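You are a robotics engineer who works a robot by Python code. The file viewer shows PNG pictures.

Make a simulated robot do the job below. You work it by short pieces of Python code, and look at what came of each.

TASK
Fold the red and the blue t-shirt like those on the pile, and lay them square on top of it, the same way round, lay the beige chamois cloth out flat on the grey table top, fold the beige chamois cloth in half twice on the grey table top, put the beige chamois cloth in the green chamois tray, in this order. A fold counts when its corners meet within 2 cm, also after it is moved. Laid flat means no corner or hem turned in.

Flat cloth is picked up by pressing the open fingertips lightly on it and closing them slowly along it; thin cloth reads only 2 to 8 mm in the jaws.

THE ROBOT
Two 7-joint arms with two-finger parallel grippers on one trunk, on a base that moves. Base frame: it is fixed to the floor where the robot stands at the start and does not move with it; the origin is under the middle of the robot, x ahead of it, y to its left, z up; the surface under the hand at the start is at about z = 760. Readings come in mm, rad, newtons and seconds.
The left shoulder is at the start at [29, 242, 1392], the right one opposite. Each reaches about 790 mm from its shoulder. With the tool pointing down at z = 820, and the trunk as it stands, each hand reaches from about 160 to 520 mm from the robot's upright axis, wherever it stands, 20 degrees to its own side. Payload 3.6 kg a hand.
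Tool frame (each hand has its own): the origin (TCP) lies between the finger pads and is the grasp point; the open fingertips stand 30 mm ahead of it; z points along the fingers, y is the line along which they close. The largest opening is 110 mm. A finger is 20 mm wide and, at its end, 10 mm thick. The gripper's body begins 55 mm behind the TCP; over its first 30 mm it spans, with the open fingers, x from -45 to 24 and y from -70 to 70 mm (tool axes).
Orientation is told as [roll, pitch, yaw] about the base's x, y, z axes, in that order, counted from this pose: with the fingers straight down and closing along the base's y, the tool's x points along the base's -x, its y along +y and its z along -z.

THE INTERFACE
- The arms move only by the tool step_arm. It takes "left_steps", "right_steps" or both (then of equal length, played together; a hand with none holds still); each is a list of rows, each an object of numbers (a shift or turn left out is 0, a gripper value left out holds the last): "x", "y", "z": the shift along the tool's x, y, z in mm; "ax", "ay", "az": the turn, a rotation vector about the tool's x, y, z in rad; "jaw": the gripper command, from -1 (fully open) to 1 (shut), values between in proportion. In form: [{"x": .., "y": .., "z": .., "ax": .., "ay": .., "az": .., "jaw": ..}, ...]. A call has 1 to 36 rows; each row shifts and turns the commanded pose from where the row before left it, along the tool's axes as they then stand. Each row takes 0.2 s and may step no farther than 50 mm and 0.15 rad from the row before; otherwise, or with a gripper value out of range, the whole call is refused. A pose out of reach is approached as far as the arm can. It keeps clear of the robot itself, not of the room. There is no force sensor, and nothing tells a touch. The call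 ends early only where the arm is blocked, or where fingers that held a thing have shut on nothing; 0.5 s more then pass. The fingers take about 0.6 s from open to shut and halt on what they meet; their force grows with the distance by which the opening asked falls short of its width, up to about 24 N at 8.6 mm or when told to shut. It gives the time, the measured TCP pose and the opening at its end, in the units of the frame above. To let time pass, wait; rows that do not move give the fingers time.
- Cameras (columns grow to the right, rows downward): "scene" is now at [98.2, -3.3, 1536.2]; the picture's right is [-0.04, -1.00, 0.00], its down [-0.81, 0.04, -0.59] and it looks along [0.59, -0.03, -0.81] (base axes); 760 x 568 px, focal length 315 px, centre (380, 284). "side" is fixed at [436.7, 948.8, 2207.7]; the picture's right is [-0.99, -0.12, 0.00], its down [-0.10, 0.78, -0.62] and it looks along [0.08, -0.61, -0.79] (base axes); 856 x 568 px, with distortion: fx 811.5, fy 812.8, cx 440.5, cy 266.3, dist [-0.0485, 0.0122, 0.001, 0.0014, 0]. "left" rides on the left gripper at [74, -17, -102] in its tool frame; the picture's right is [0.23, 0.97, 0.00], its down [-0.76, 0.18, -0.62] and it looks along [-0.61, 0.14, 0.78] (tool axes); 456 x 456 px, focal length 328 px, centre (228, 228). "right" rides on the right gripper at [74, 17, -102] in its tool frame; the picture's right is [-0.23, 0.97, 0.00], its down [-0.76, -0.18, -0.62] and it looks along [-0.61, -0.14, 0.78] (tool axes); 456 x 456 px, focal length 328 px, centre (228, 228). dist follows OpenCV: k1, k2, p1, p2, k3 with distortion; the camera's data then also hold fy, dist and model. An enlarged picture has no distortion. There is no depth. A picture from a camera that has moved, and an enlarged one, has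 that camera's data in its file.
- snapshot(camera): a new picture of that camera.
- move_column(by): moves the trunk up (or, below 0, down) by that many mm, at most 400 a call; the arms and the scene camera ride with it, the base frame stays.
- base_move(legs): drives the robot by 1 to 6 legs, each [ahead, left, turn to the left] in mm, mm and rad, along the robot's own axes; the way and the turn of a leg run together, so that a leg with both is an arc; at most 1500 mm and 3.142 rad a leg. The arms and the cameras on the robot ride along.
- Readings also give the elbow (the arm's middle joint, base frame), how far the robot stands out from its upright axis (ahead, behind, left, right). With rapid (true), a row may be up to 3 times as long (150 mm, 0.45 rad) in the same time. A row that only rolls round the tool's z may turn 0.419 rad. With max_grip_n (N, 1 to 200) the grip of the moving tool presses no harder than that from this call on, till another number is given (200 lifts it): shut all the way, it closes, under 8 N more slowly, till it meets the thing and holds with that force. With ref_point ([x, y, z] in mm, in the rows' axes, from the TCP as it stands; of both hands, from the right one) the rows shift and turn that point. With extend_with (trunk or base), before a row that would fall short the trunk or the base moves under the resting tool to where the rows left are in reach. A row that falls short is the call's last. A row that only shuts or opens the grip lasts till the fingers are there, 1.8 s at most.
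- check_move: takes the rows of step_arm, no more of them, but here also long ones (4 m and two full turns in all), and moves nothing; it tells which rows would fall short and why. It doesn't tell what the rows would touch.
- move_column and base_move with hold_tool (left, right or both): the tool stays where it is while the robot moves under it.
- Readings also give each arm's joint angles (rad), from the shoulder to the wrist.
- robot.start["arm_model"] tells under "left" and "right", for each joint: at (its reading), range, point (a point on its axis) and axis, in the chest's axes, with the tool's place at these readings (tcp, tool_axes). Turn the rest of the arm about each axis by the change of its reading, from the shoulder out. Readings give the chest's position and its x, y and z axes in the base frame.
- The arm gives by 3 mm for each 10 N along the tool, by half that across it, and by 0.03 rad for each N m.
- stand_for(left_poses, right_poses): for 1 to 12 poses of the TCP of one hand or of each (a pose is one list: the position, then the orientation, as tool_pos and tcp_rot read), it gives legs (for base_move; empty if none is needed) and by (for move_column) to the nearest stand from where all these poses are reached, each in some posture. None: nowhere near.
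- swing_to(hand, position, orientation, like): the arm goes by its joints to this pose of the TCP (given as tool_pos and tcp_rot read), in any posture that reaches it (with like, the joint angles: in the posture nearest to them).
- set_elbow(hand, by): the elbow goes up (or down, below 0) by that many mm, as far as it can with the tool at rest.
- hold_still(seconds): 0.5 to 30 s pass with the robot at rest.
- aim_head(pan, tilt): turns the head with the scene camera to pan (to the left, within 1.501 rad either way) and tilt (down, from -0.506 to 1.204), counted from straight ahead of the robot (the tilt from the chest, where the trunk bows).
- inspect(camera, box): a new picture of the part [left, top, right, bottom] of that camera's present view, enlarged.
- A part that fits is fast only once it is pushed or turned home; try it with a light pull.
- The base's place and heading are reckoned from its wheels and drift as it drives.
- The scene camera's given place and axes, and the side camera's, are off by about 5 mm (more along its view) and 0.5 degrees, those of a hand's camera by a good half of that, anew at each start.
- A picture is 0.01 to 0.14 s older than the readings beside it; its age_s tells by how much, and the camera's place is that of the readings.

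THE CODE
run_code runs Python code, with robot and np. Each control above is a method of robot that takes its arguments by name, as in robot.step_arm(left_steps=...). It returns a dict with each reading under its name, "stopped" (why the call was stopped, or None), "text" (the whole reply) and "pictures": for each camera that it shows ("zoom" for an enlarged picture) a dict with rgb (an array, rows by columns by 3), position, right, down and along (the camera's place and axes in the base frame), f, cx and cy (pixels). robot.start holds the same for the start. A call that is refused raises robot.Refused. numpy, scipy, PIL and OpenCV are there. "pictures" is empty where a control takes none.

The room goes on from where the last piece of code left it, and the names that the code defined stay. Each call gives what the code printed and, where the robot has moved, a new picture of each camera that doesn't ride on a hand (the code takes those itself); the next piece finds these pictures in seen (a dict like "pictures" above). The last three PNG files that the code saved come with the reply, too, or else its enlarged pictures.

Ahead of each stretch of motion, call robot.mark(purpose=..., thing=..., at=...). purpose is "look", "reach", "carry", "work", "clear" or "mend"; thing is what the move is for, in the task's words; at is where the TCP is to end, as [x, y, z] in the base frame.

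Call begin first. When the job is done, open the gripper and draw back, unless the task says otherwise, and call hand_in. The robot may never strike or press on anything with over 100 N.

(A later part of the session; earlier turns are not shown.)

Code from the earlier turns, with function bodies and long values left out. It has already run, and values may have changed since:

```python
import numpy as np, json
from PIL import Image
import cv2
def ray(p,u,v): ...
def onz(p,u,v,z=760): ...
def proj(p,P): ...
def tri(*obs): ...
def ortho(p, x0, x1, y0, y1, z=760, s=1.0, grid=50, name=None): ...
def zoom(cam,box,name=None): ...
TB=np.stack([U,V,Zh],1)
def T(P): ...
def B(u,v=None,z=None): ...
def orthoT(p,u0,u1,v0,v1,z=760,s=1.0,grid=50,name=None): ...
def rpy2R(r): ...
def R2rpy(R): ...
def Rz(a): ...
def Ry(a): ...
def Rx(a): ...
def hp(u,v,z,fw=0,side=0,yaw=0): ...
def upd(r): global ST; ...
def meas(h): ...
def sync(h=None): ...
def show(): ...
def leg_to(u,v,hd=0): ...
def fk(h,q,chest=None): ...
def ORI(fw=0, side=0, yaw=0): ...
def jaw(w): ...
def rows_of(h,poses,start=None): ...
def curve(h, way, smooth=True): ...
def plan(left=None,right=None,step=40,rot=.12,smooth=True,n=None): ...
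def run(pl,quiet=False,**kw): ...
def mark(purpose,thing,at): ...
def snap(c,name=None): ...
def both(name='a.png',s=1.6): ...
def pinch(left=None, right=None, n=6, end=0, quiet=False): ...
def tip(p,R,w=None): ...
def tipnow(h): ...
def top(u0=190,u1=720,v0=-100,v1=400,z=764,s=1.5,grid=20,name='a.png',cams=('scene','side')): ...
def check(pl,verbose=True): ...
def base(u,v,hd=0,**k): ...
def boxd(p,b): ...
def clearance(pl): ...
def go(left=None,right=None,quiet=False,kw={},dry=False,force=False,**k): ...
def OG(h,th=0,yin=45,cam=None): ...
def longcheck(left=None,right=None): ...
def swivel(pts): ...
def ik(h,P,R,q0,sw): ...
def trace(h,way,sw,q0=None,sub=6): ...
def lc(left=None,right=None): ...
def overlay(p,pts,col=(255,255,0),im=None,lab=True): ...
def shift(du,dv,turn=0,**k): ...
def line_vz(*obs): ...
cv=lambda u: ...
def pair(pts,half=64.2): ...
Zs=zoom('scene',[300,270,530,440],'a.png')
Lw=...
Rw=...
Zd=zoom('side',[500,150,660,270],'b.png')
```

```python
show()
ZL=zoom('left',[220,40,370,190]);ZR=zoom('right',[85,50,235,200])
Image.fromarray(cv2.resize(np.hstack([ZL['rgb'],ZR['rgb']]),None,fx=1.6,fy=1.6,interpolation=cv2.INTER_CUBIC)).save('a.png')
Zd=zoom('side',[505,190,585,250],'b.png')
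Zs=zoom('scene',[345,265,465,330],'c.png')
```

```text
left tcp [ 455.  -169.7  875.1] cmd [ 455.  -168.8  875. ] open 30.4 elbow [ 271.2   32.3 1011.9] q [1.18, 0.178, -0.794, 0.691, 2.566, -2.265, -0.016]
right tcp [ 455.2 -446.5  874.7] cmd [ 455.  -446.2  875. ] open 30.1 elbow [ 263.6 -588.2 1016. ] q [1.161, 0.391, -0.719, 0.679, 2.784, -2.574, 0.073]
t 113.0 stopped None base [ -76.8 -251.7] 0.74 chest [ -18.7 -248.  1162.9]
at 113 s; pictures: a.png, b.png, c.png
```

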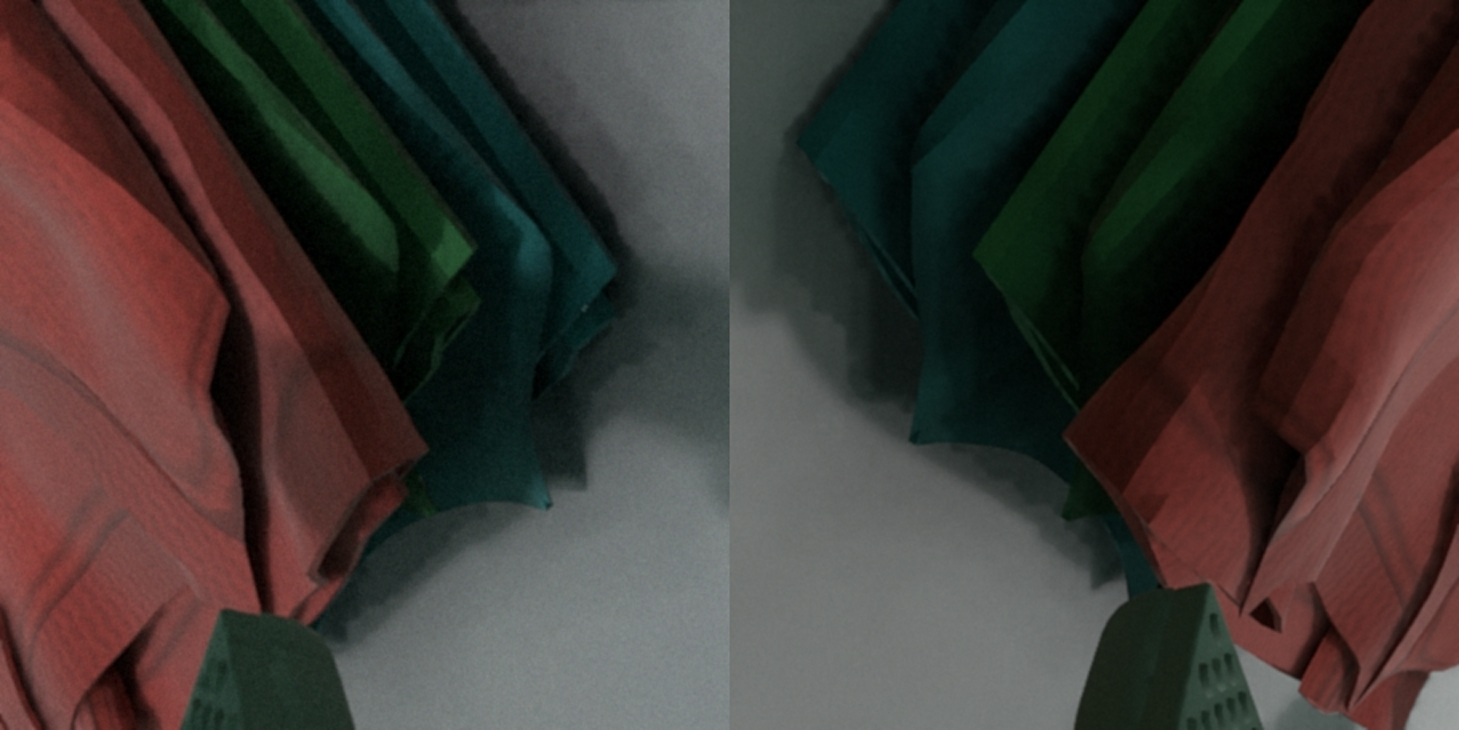

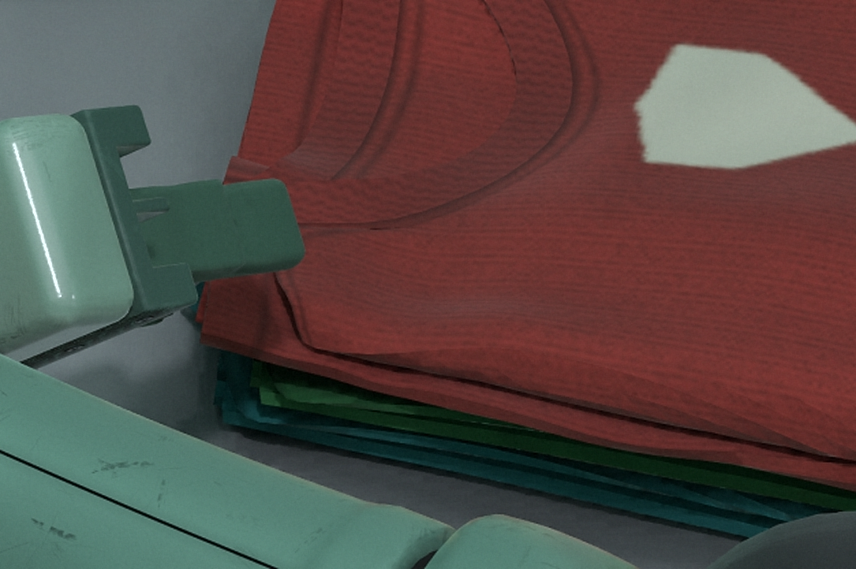

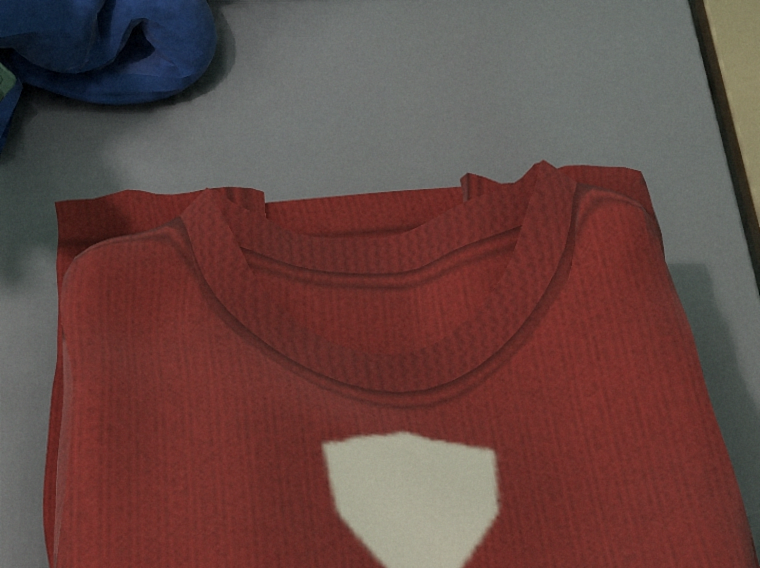

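```python
def onv(p,u,v,vv):
    o,d=ray(p,u,v);o=o@TB;d=d@TB;return (o+d*(vv-o[1])/d[1]).round(1)
for n,q,vv in [('teal hem',(617,268),-222),('teal sh',(550,255),-222),('green hem',(476,250),-222),('green sh',(398,255),-222),('red hem',(429,450),-213),('red sh',(227,305),-215)]:
    print('L',n,onv(ZL,q[0]/1.6,q[1]/1.6,vv))
for n,q,vv in [('teal hem',(798,143),-400),('teal sh',(913,168),-400),('green hem',(973,256),-400),('green sh',(1083,262),-400),('red hem',(1064,437),-396),('red sh',(1257,412),-396)]:
    print('R',n,onv(ZR,q[0]/1.6-456,q[1]/1.6,vv))
print('red hem L',T(tri((ZL,429/1.6,450/1.6),(Zs,56,202),(Zd,202,342))[0]),'red sh L',T(tri((ZL,227/1.6,305/1.6),(Zs,72,260),(Zd,305,347))[0]))
print('red hem R',T(tri((ZR,1064/1.6-456,437/1.6),(Zs,640,171))[0]),'red sh R',T(tri((ZR,1257/1.6-456,412/1.6),(Zs,655,215))[0]))
print('green hem L',T(tri((ZL,476/1.6,250/1.6),(Zd,258,402))[0]))
```

```text
L teal hem [ 434.9 -222.   759.8]
L teal sh [ 428.9 -222.   766.5]
L green hem [ 423.4 -222.   774.6]
L green sh [ 418.7 -222.   783.7]
L red hem [ 441.5 -213.   800.6]
L red sh [ 414.5 -215.   809.9]
R teal hem [ 432.2 -400.   753. ]
R teal sh [ 427.1 -400.   768.1]
R green hem [ 431.9 -400.   781.5]
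R green sh [ 425.4 -400.   793.9]
R red hem [ 443.4 -396.   802.4]
R red sh [ 428.3 -396.   820.8]
red hem L [ 443.1 -212.3  809.4] red sh L [ 417.4 -216.5  814.9]
red hem R [ 448.5 -394.5  806. ] red sh R [ 428.3 -391.4  819.3]
green hem L [ 425.  -235.6  769.2]
at 113 s; pictures: none, as the robot has not moved
```

```python
mark('mend','red t-shirt',(425,-292,870))
go(left=[tip((432,-230,875),OG('left',120,30),32),tip((420,-296,846),OG('left',100,8),34)],step=25)
L=snap('left');ZL=zoom('left',[130,40,330,240])
Zs=zoom('scene',[345,265,465,330],'c.png');Zd=zoom('side',[505,165,585,245],'b.png')
Image.fromarray(cv2.resize(np.hstack([L['rgb'],ZL['rgb']]),None,fx=1.6,fy=1.6,interpolation=cv2.INTER_CUBIC)).save('a.png')
```

```text
left tcp [ 424.9 -293.1  875.6] cmd [ 425.2 -291.8  875.3] open 33.2 elbow [ 280.1  -39.2 1029.1] q [1.265, -0.031, -1.121, 1.141, 1.892, -2.124, 0.197]
right tcp [ 455.3 -446.6  874.6] cmd [ 455.  -446.2  875. ] open 30.1 elbow [ 263.6 -588.2 1016. ] q [1.161, 0.391, -0.719, 0.679, 2.784, -2.574, 0.073]
t 115.1 stopped None base [ -76.8 -251.7] 0.74 chest [ -18.6 -248.1 1162.9]
at 115 s; pictures: scene, side, c.png, b.png, a.png
```

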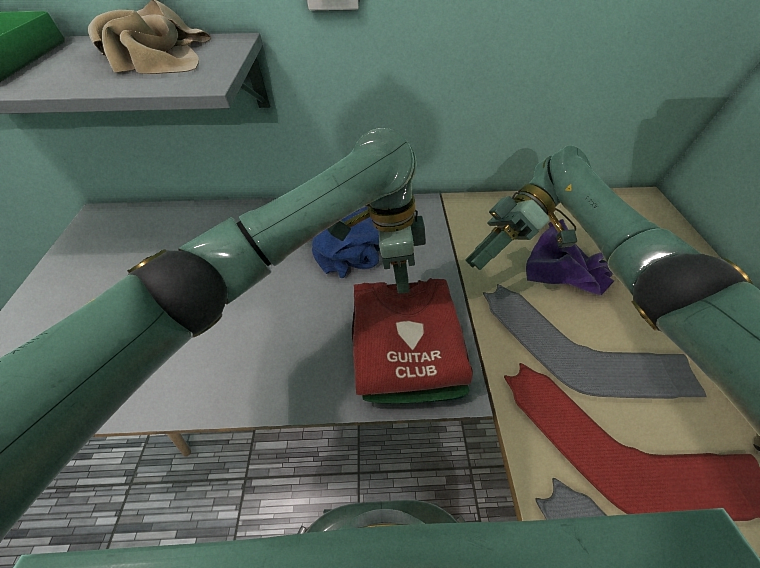

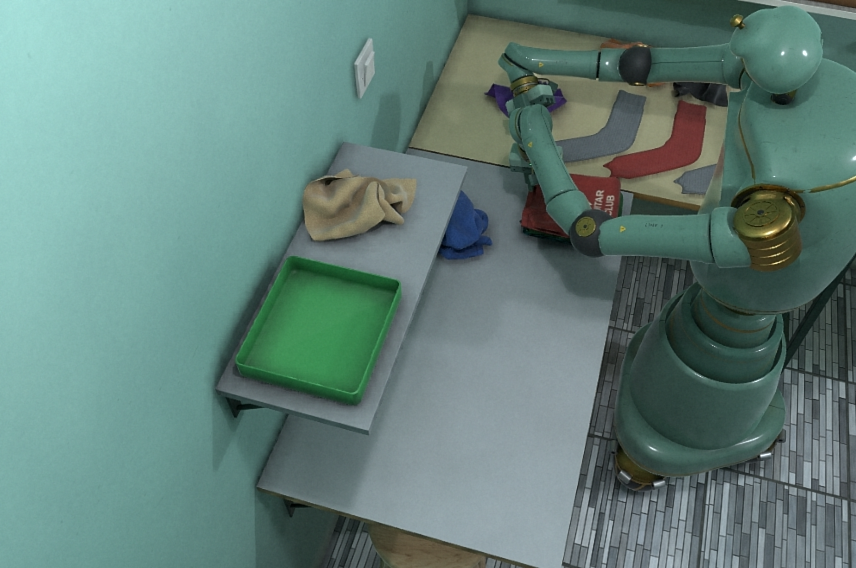

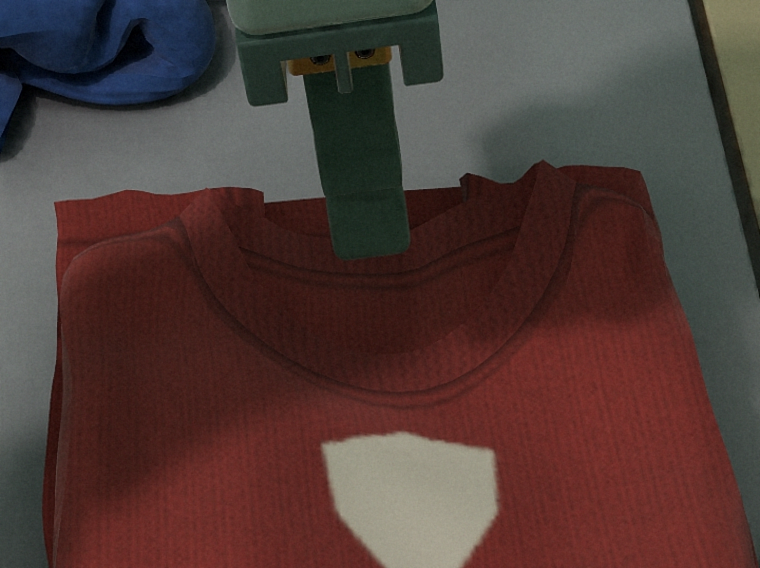

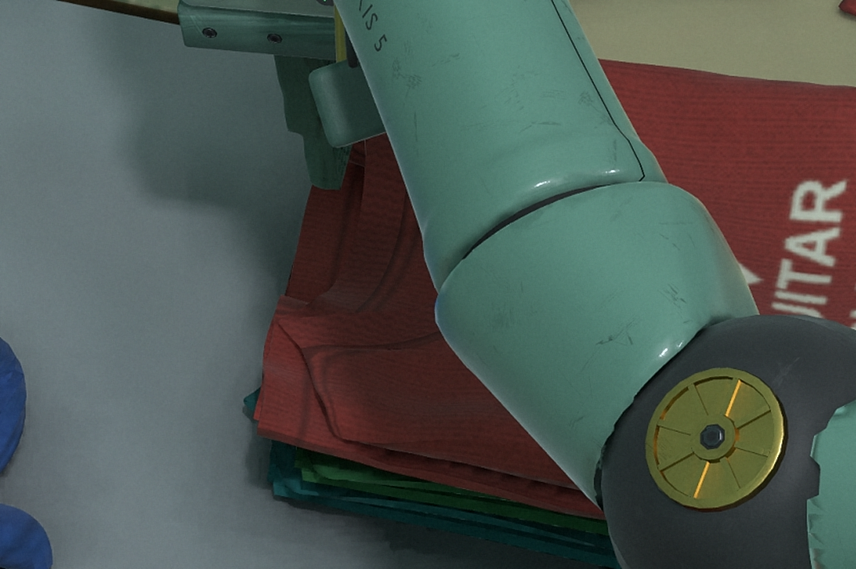

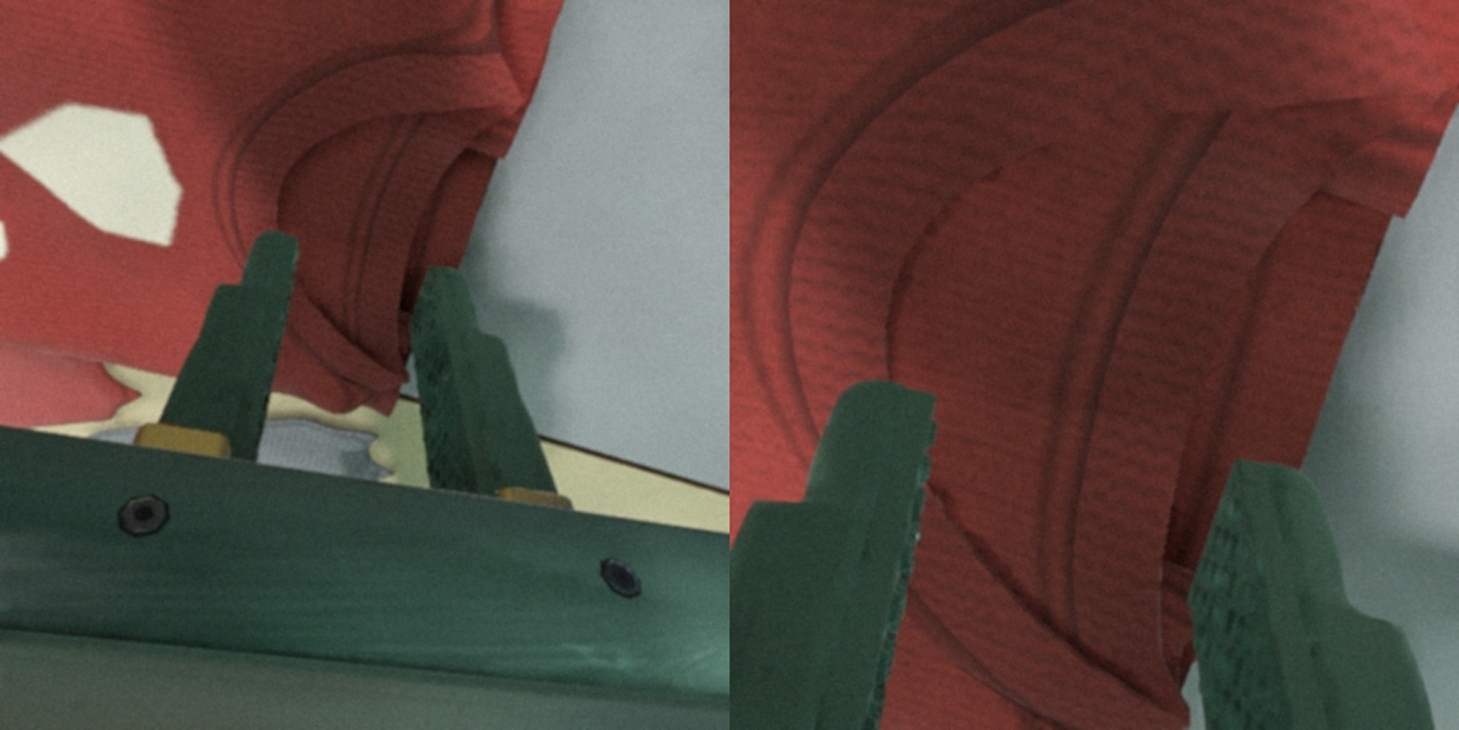

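```python
zl=lambda x,y:(ZL,(x-729.6)/1.6,y/1.6)
for n,o in dict(flap=[zl(1405,215),(Zs,263,192)],jl=[zl(1228,110),(Zs,243,252)],jr=[zl(1078,645),(Zs,520,228)],shl=[(L,148/1.6,116/1.6),(Zs,323,445)],shr=[(L,172/1.6,244/1.6),(Zs,495,450)]).items():
    X,e=tri(*o);print(n,T(X),e)
for q in[(1250,275),(1205,380),(1180,470),(1165,545)]: print('band edge',[T(onz(*zl(*q),z)) for z in(815,825)])
for q in[(1385,230),(1330,385)]: print('hem edge',[T(onz(*zl(*q),z)) for z in(800,810)])
print([T(onz(Zs,415,230,z)) for z in(815,820,825)],[T(onz(Zs,310,201,z)) for z in(800,810,820)])
```

```text
flap [ 450.8 -272.1  803.4] [3.7, 3.7]
jl [ 423.6 -264.2  810.5] [4.1, 4.1]
jr [ 424.9 -349.5  818.9] [1.4, 1.4]
shl [ 347.8 -282.6  827.5] [4.2, 4.2]
shr [ 348.9 -331.2  818.9] [3.8, 3.8]
band edge [array([ 431.2, -277.6,  815. ]), array([ 430.7, -272.9,  825. ])]
band edge [array([ 430.1, -294.4,  815. ]), array([ 429.7, -288.6,  825. ])]
band edge [array([ 430.9, -310.2,  815. ]), array([ 430.5, -303.4,  825. ])]
band edge [array([ 432.6, -324.7,  815. ]), array([ 432., -317.,  825.])]
hem edge [array([ 447.6, -272.6,  800. ]), array([ 446.2, -268.6,  810. ])]
hem edge [array([ 449.1, -297.4,  800. ]), array([ 447.6, -292. ,  810. ])]
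[array([ 429.2, -319.6,  815. ]), array([ 425.7, -318.9,  820. ]), array([ 422.2, -318.2,  825. ])] [array([ 452. , -289.9,  800. ]), array([ 444.7, -289.1,  810. ]), array([ 437.4, -288.3,  820. ])]
at 115 s; pictures: none, as the robot has not moved
```

```python
G=OG('left',100,8)
go(left=[tip((420,-298,820),G),tip((420,-298,807),G)],step=[13,7])
L0=snap('left')
pinch(left=tip((430,-298,808),G)[0],n=5)
L=snap('left');ZL=zoom('left',[130,40,330,240])
Zs=zoom('scene',[345,265,465,330],'c.png');Zd=zoom('side',[505,165,585,245],'b.png')
Image.fromarray(cv2.resize(np.hstack([L0['rgb'],ZL['rgb']]),None,fx=1.6,fy=1.6,interpolation=cv2.INTER_CUBIC)).save('a.png')
```

```text
left tcp [ 424.6 -294.1  836.6] cmd [ 425.2 -293.8  836.3] open 33.2 elbow [ 271.2  -45.7 1010.8] q [1.201, -0.052, -1.122, 1.072, 1.777, -2.033, 0.087]
right tcp [ 455.2 -446.6  874.7] cmd [ 455.  -446.2  875. ] open 30.1 elbow [ 263.6 -588.2 1016. ] q [1.161, 0.391, -0.719, 0.679, 2.784, -2.574, 0.073]
t 116.1 stopped None base [ -76.8 -251.7] 0.74 chest [ -18.7 -248.1 1162.9]
left tcp [ 434.  -295.   837.2] cmd [ 435.2 -293.8  837.3] open 1.4 elbow [ 272.   -52.8 1017. ] q [1.218, -0.077, -1.114, 1.009, 1.761, -2.023, 0.051]
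right tcp [ 455.2 -446.6  874.7] cmd [ 455.  -446.2  875. ] open 30.1 elbow [ 263.6 -588.2 1016. ] q [1.161, 0.391, -0.719, 0.679, 2.784, -2.574, 0.073]
t 117.6 stopped None base [ -76.8 -251.7] 0.74 chest [ -18.7 -248.1 1162.9]
at 118 s; pictures: scene, side, c.png, b.png, a.png
```

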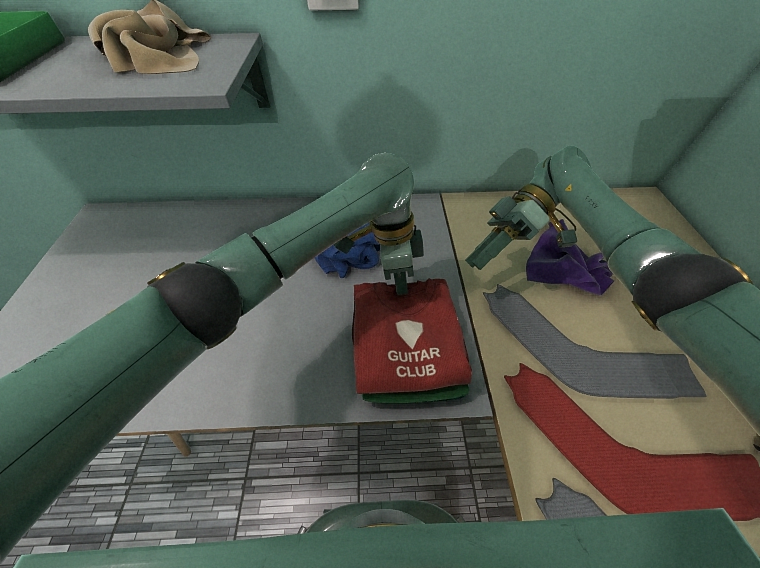

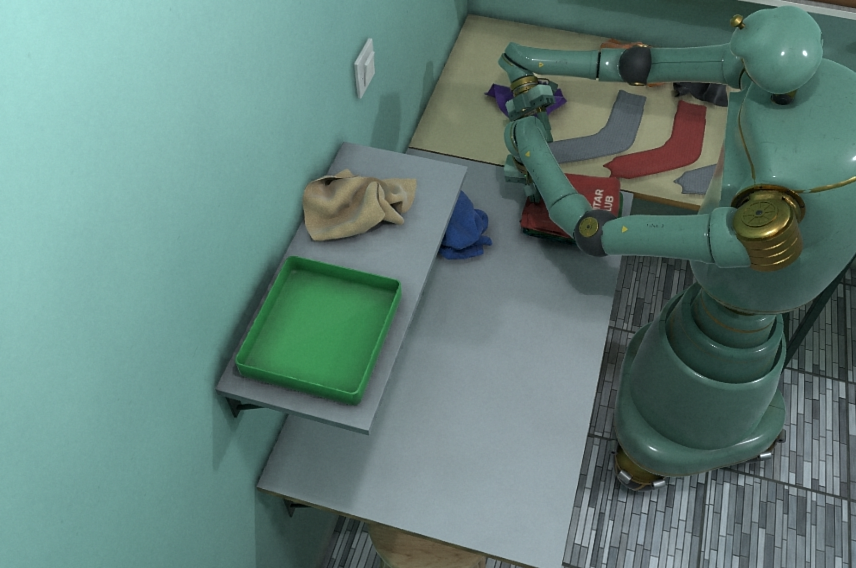

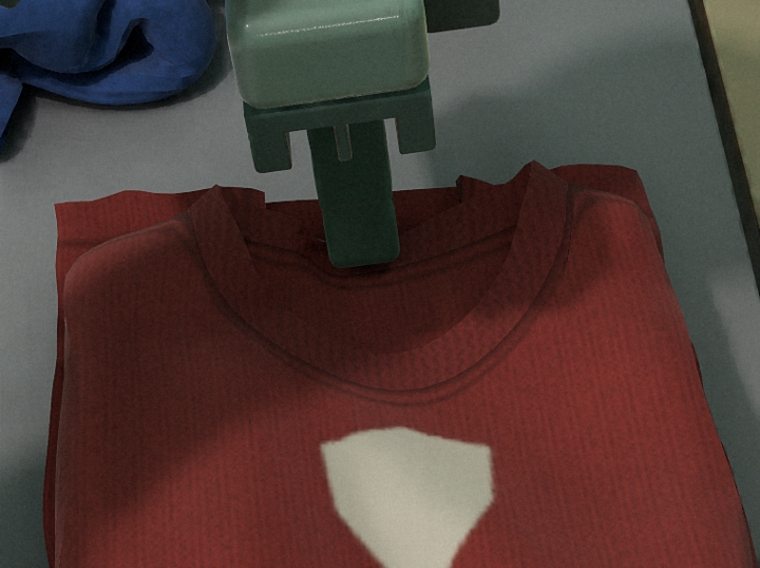

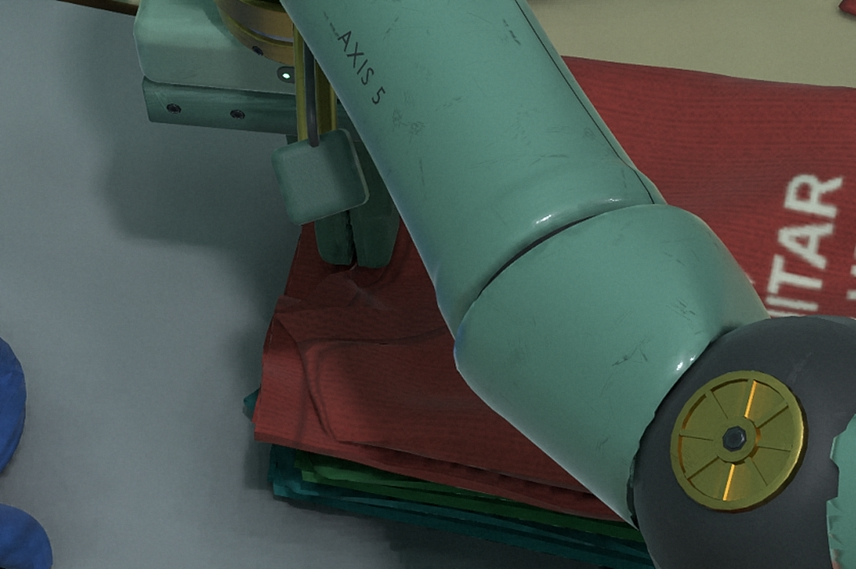

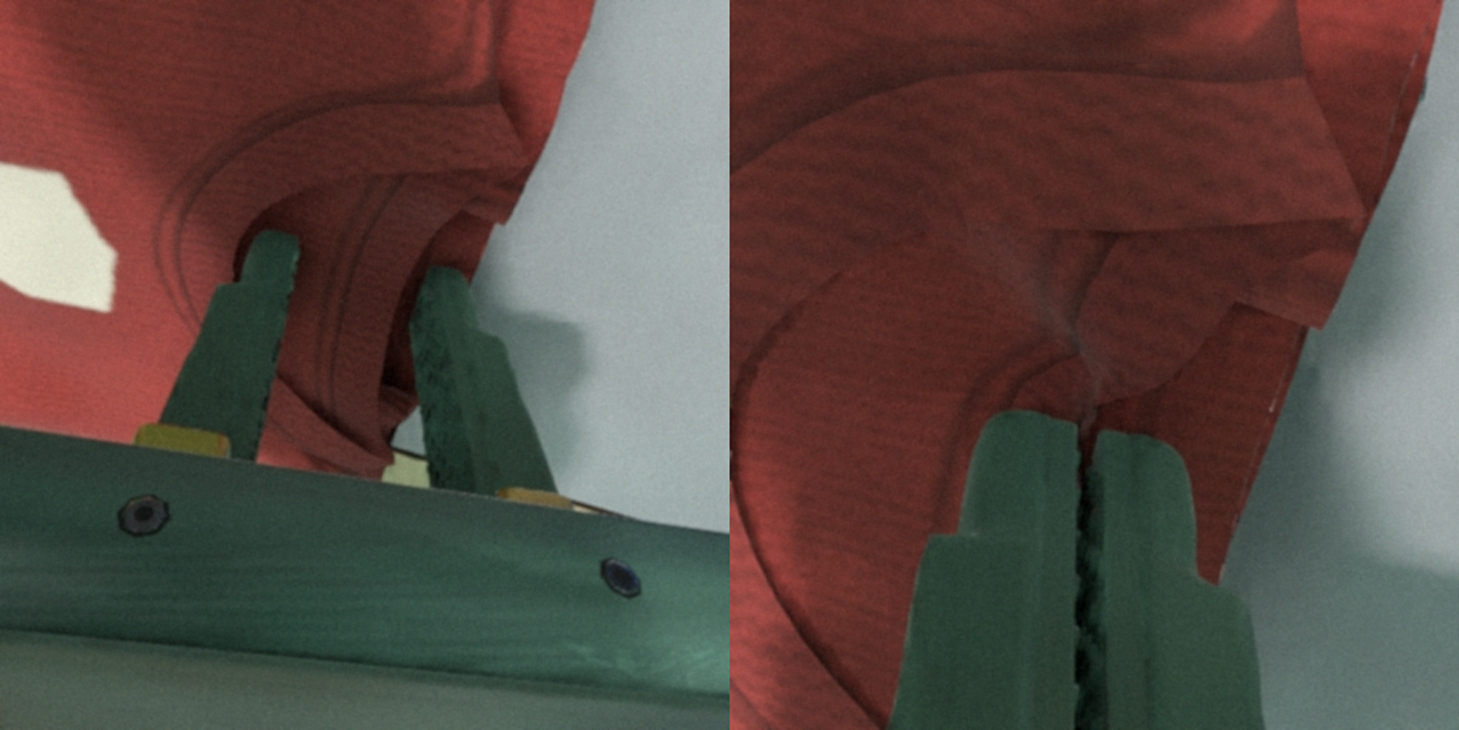

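```python
go(left=[tip((433,-299,820),G),tip((446,-301,826),G)],step=5)
def pilelook():
    global Zs,Zd,ZR
    Zs=zoom('scene',[335,255,485,410],'c.png');Zd=zoom('side',[505,165,645,260],'b.png');ZR=zoom('right',[85,50,255,220])
    Image.fromarray(cv2.resize(np.hstack([snap('left')['rgb'],ZR['rgb']]),None,fx=1.6,fy=1.6,interpolation=cv2.INTER_CUBIC)).save('a.png')
pilelook()
```

```text
left tcp [ 450.3 -298.2  854.7] cmd [ 451.2 -296.8  855.3] open 1.4 elbow [ 278.1  -65.8 1034.1] q [1.274, -0.119, -1.091, 0.909, 1.784, -2.039, 0.012]
right tcp [ 455.2 -446.5  874.7] cmd [ 455.  -446.2  875. ] open 30.1 elbow [ 263.6 -588.2 1016. ] q [1.161, 0.391, -0.719, 0.679, 2.784, -2.574, 0.073]
t 123.2 stopped None base [ -76.8 -251.7] 0.74 chest [ -18.7 -248.  1162.9]
at 124 s; pictures: scene, side, c.png, b.png, a.png
```

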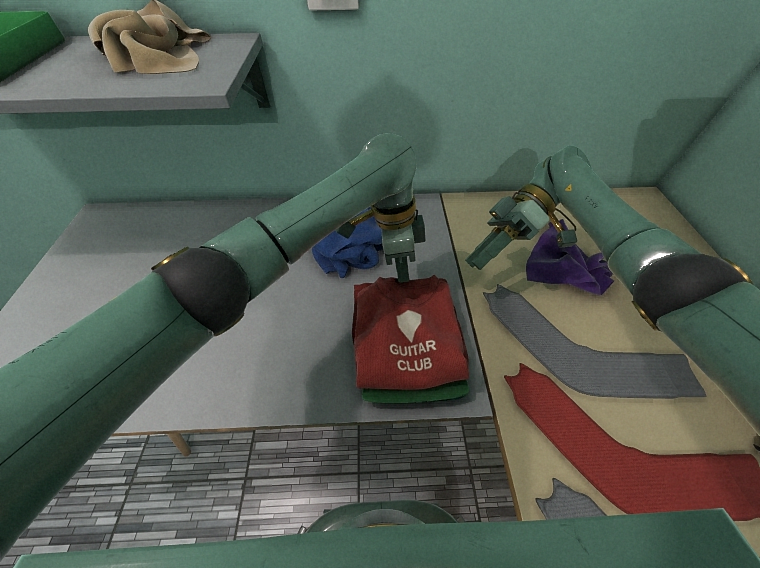

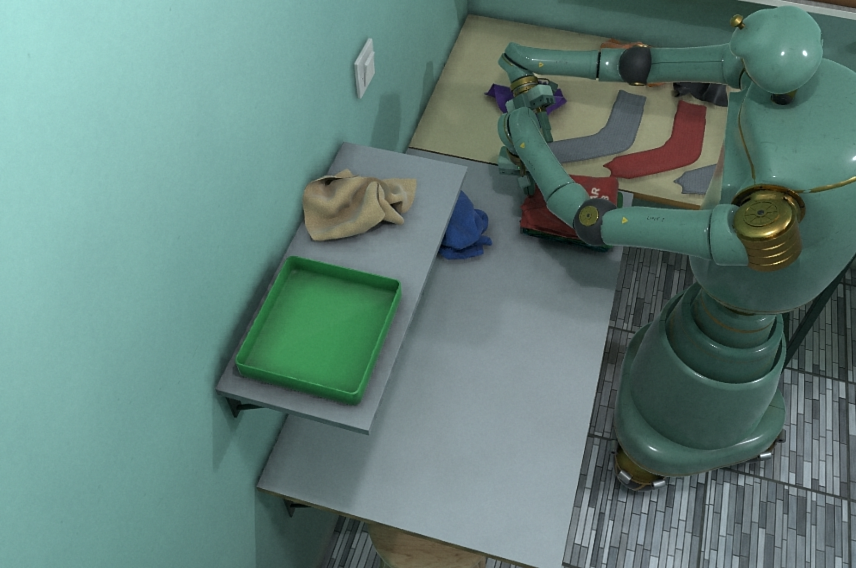

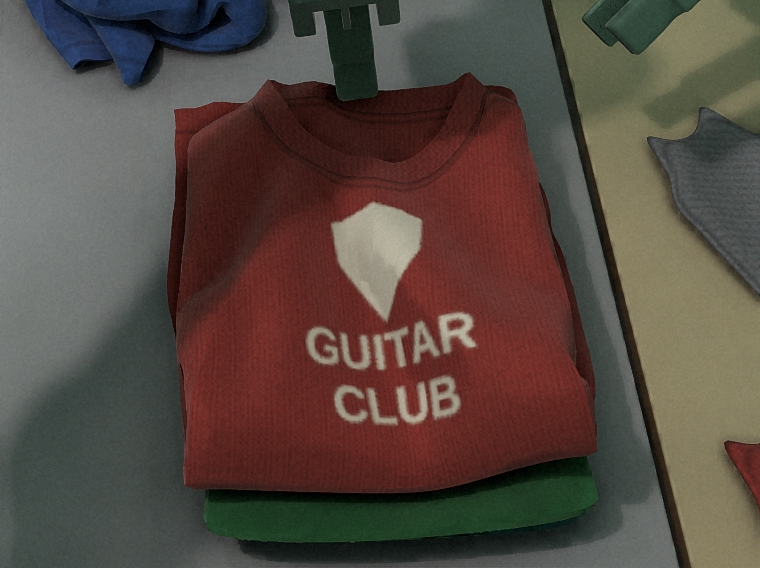

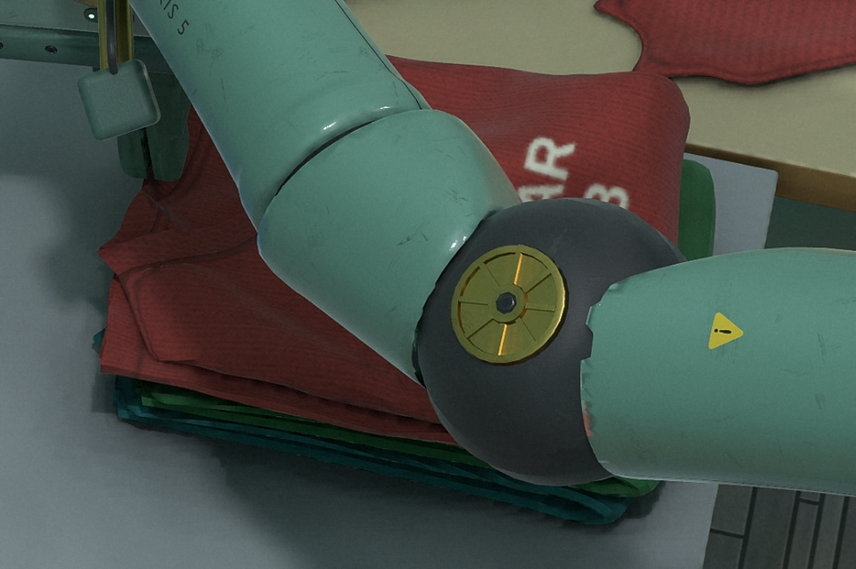

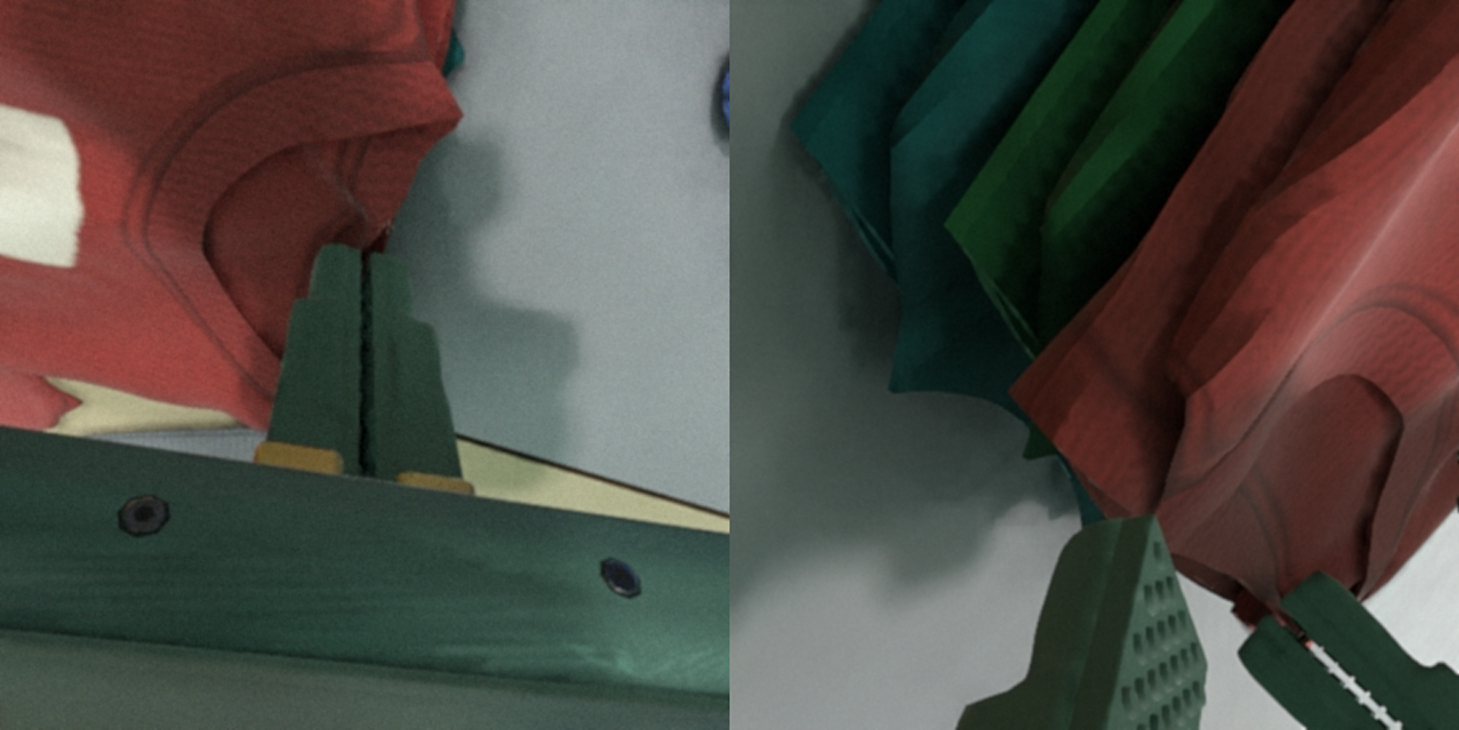

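```python
GR=OG('right',100,8,1)
go(left=[tip((445,-299,820),G),tip((454,-299,822),G,26),tip((458,-295,840),G,30),tip((425,-230,845),G,34)],
   right=[tip((440,-424,861),OG('right',133,43,1)),tip((438,-418,862),OG('right',126,36,1)),tip((434,-405,860),OG('right',117,26,1)),tip((427,-380,848),GR,34)],step=[6,8,18,30])
Zs=zoom('scene',[335,255,485,410],'c.png');Zd=zoom('side',[505,165,645,260],'b.png');L,Rr=both()
```

```text
left tcp [ 429.3 -226.9  873.9] cmd [ 430.2 -225.8  874.3] open 32.9 elbow [ 276.2   19.7 1018.8] q [1.232, 0.155, -1.098, 1.311, 1.955, -2.169, 0.201]
right tcp [ 432.8 -383.9  877.3] cmd [ 432.2 -384.2  877.3] open 32.9 elbow [ 248.6 -589.3  993.1] q [1.075, 0.403, -0.841, 1.504, 2.075, -2.443, 0.23]
t 126.8 stopped None base [ -76.8 -251.7] 0.74 chest [ -18.7 -248.  1162.9]
at 127 s; pictures: scene, side, c.png, b.png, a.png
```

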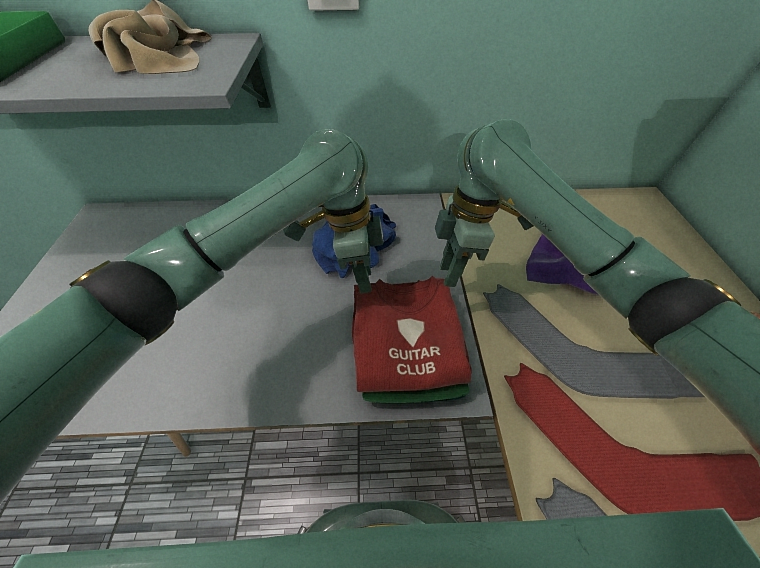

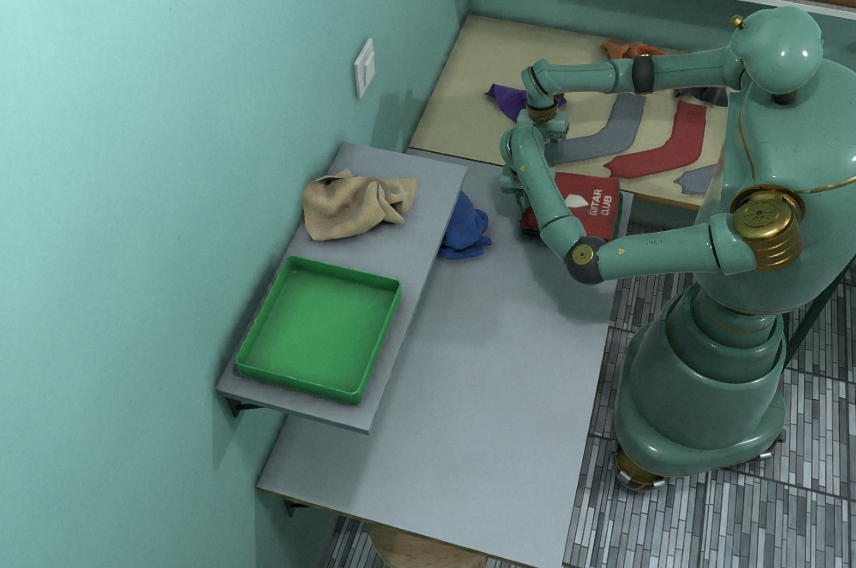

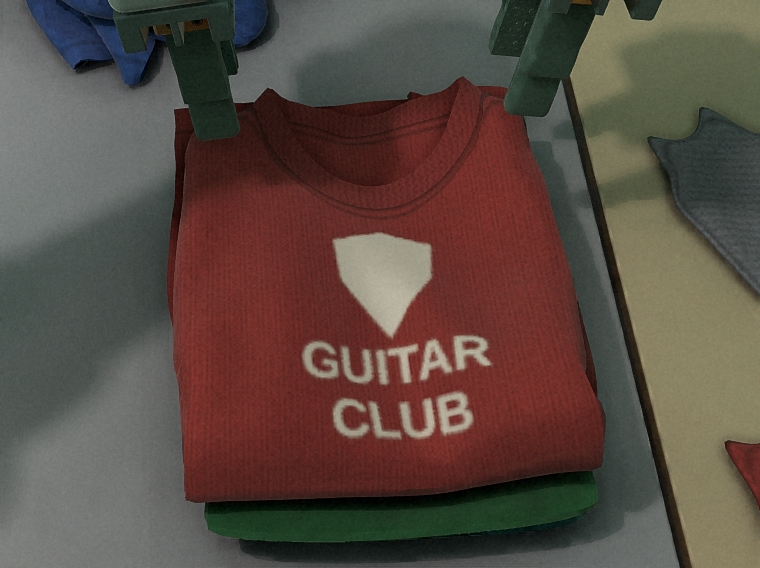

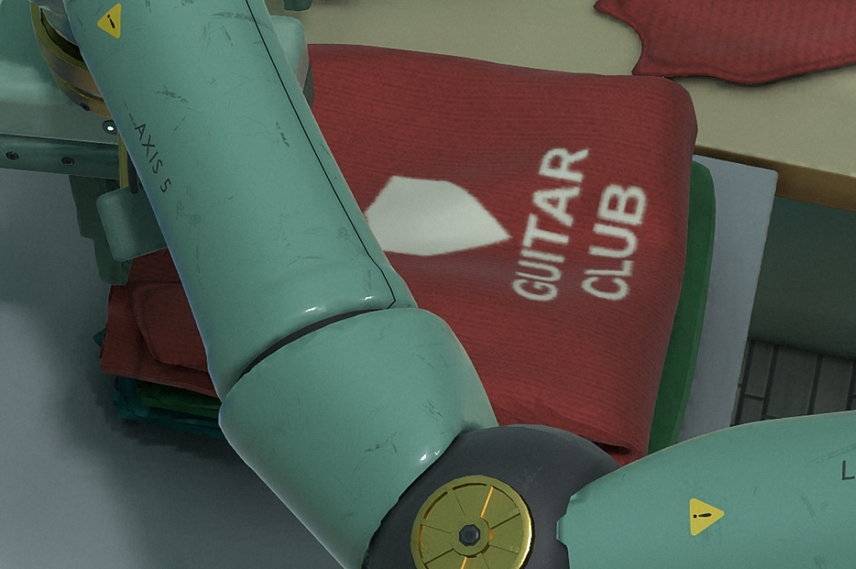

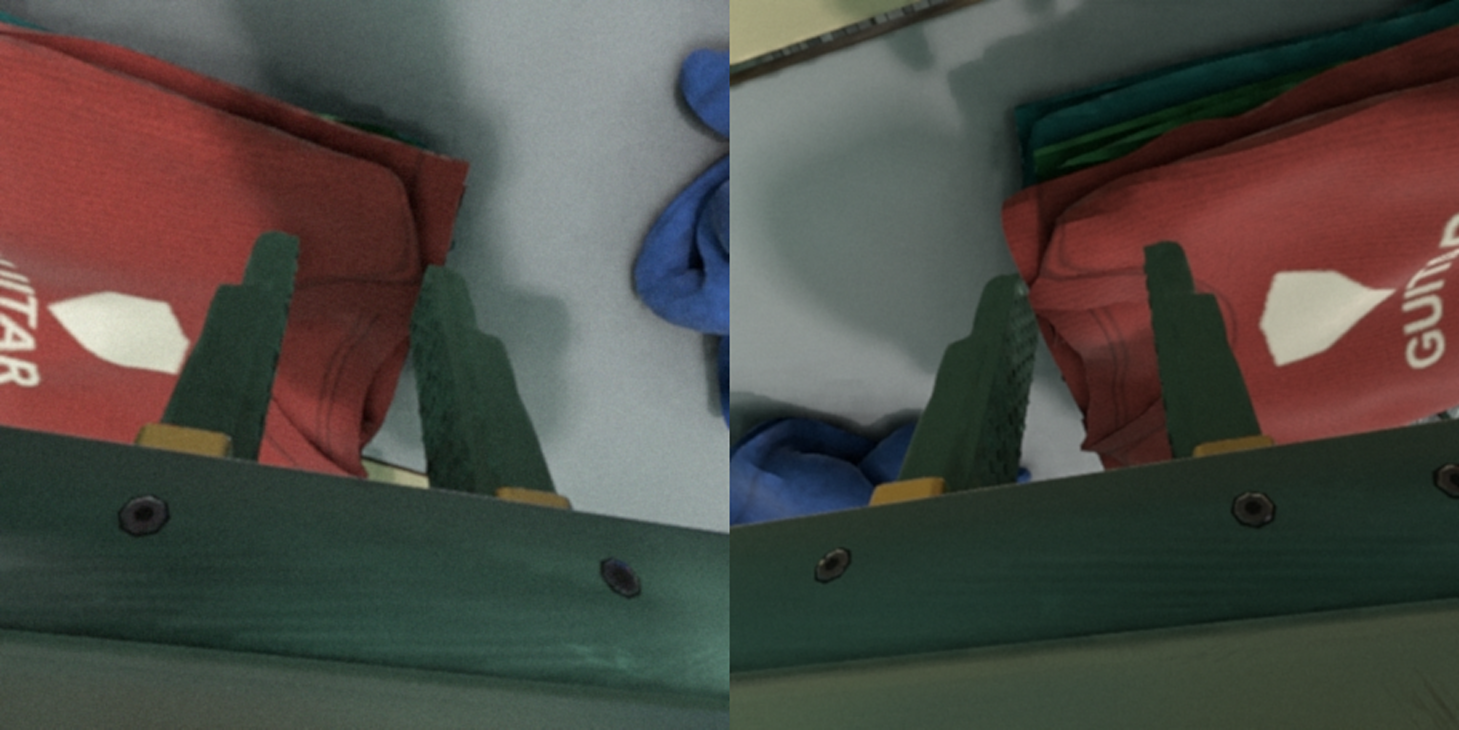

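```python
show()
ZL=zoom('left',[190,60,330,200]);ZR=zoom('right',[140,80,280,220])
a=orthoT(ZL,380,470,-280,-190,z=810,s=8,grid=10);b=orthoT(ZR,380,470,-420,-330,z=815,s=8,grid=10)
Image.fromarray(np.hstack([a,b])).save('a.png')
Image.fromarray(cv2.resize(np.hstack([ZL['rgb'],ZR['rgb']]),None,fx=1.6,fy=1.6,interpolation=cv2.INTER_CUBIC)).save('b.png')
```

```text
left tcp [ 429.3 -226.9  873.9] cmd [ 430.2 -225.8  874.3] open 32.9 elbow [ 276.2   19.7 1018.8] q [1.232, 0.155, -1.098, 1.311, 1.955, -2.169, 0.201]
right tcp [ 432.8 -383.9  877.3] cmd [ 432.2 -384.2  877.3] open 32.9 elbow [ 248.6 -589.3  993.1] q [1.075, 0.403, -0.841, 1.504, 2.075, -2.443, 0.23]
t 126.8 stopped None base [ -76.8 -251.7] 0.74 chest [ -18.7 -248.  1162.9]
at 127 s; pictures: a.png, b.png
```

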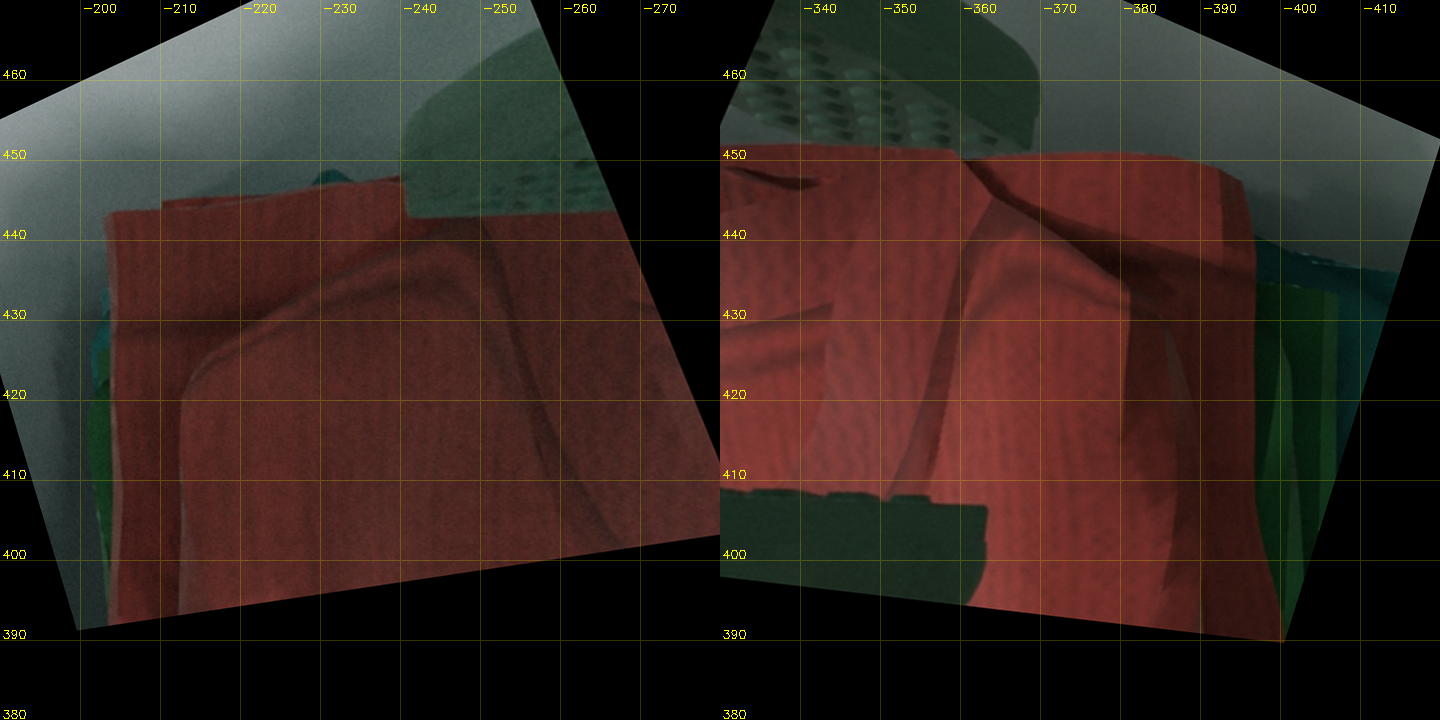

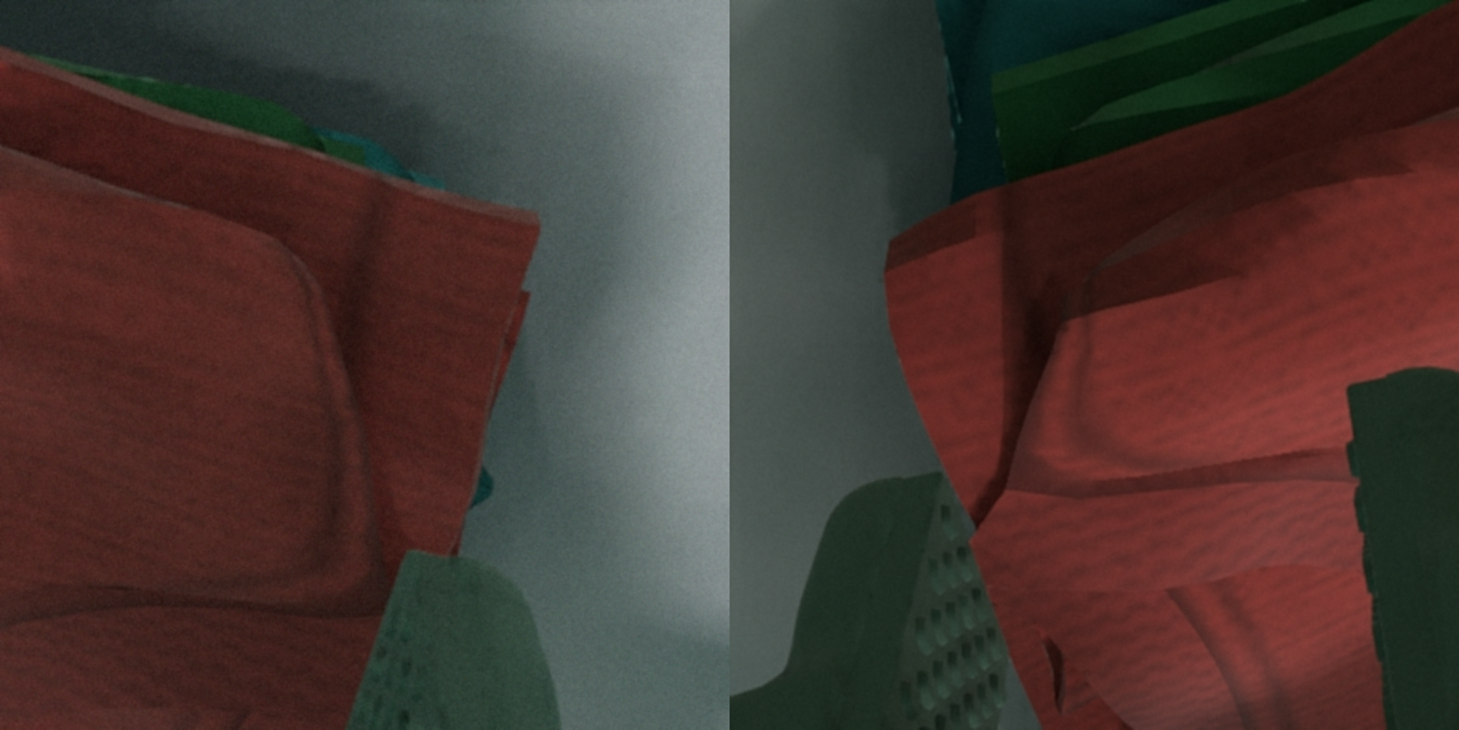

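```python
def yawed(R,a): return Rz(a)@R
GL=yawed(OG('left',100,5),25);GR=yawed(OG('right',100,5,1),-30)
mark('mend','red t-shirt',(438,-220,830))
go(left=[tip((420,-227,822),GL,30),tip((419.5,-227.5,799),GL,30)],right=[tip((427,-371,828),GR,30),tip((426.5,-371,802),GR,30)],step=[12,8])
L0,R0_=snap('left'),snap('right')
pinch(left=tip((430.5,-222.5,800),GL)[0],right=tip((437,-377,803),GR)[0],n=5)
Image.fromarray(cv2.resize(np.hstack([L0['rgb'],R0_['rgb']]),None,fx=1.6,fy=1.6,interpolation=cv2.INTER_CUBIC)).save('a.png')
L,Rr=both('b.png')
Zs=zoom('scene',[335,255,485,410],'c.png')
```

```text
left tcp [ 422.6 -223.7  833.9] cmd [ 423.1 -222.9  828.4] open 29.7 elbow [262.7  29.8 997.1] q [1.15, 0.188, -1.121, 1.349, 1.787, -2.018, 0.532]
right tcp [ 429.9 -375.9  833.6] cmd [ 429.7 -375.9  831.4] open 29.7 elbow [ 228.6 -585.2  964.9] q [0.958, 0.387, -0.813, 1.517, 1.813, -2.246, 0.567]
t 128.8 stopped None base [ -76.7 -251.7] 0.74 chest [ -20.2 -248.  1163.4]
left tcp [ 431.1 -221.5  833.9] cmd [ 434.1 -217.9  829.4] open 8.8 elbow [ 265.1   25.2 1000. ] q [1.164, 0.176, -1.114, 1.295, 1.799, -2.021, 0.501]
right tcp [ 439.  -380.7  834.1] cmd [ 440.2 -381.9  832.4] open 2.4 elbow [ 232.5 -583.7  967. ] q [0.972, 0.382, -0.803, 1.478, 1.806, -2.239, 0.531]
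t 130.4 stopped None base [ -76.8 -251.7] 0.74 chest [ -20.2 -248.2 1163. ]
at 132 s; pictures: scene, side, a.png, b.png, c.png
```

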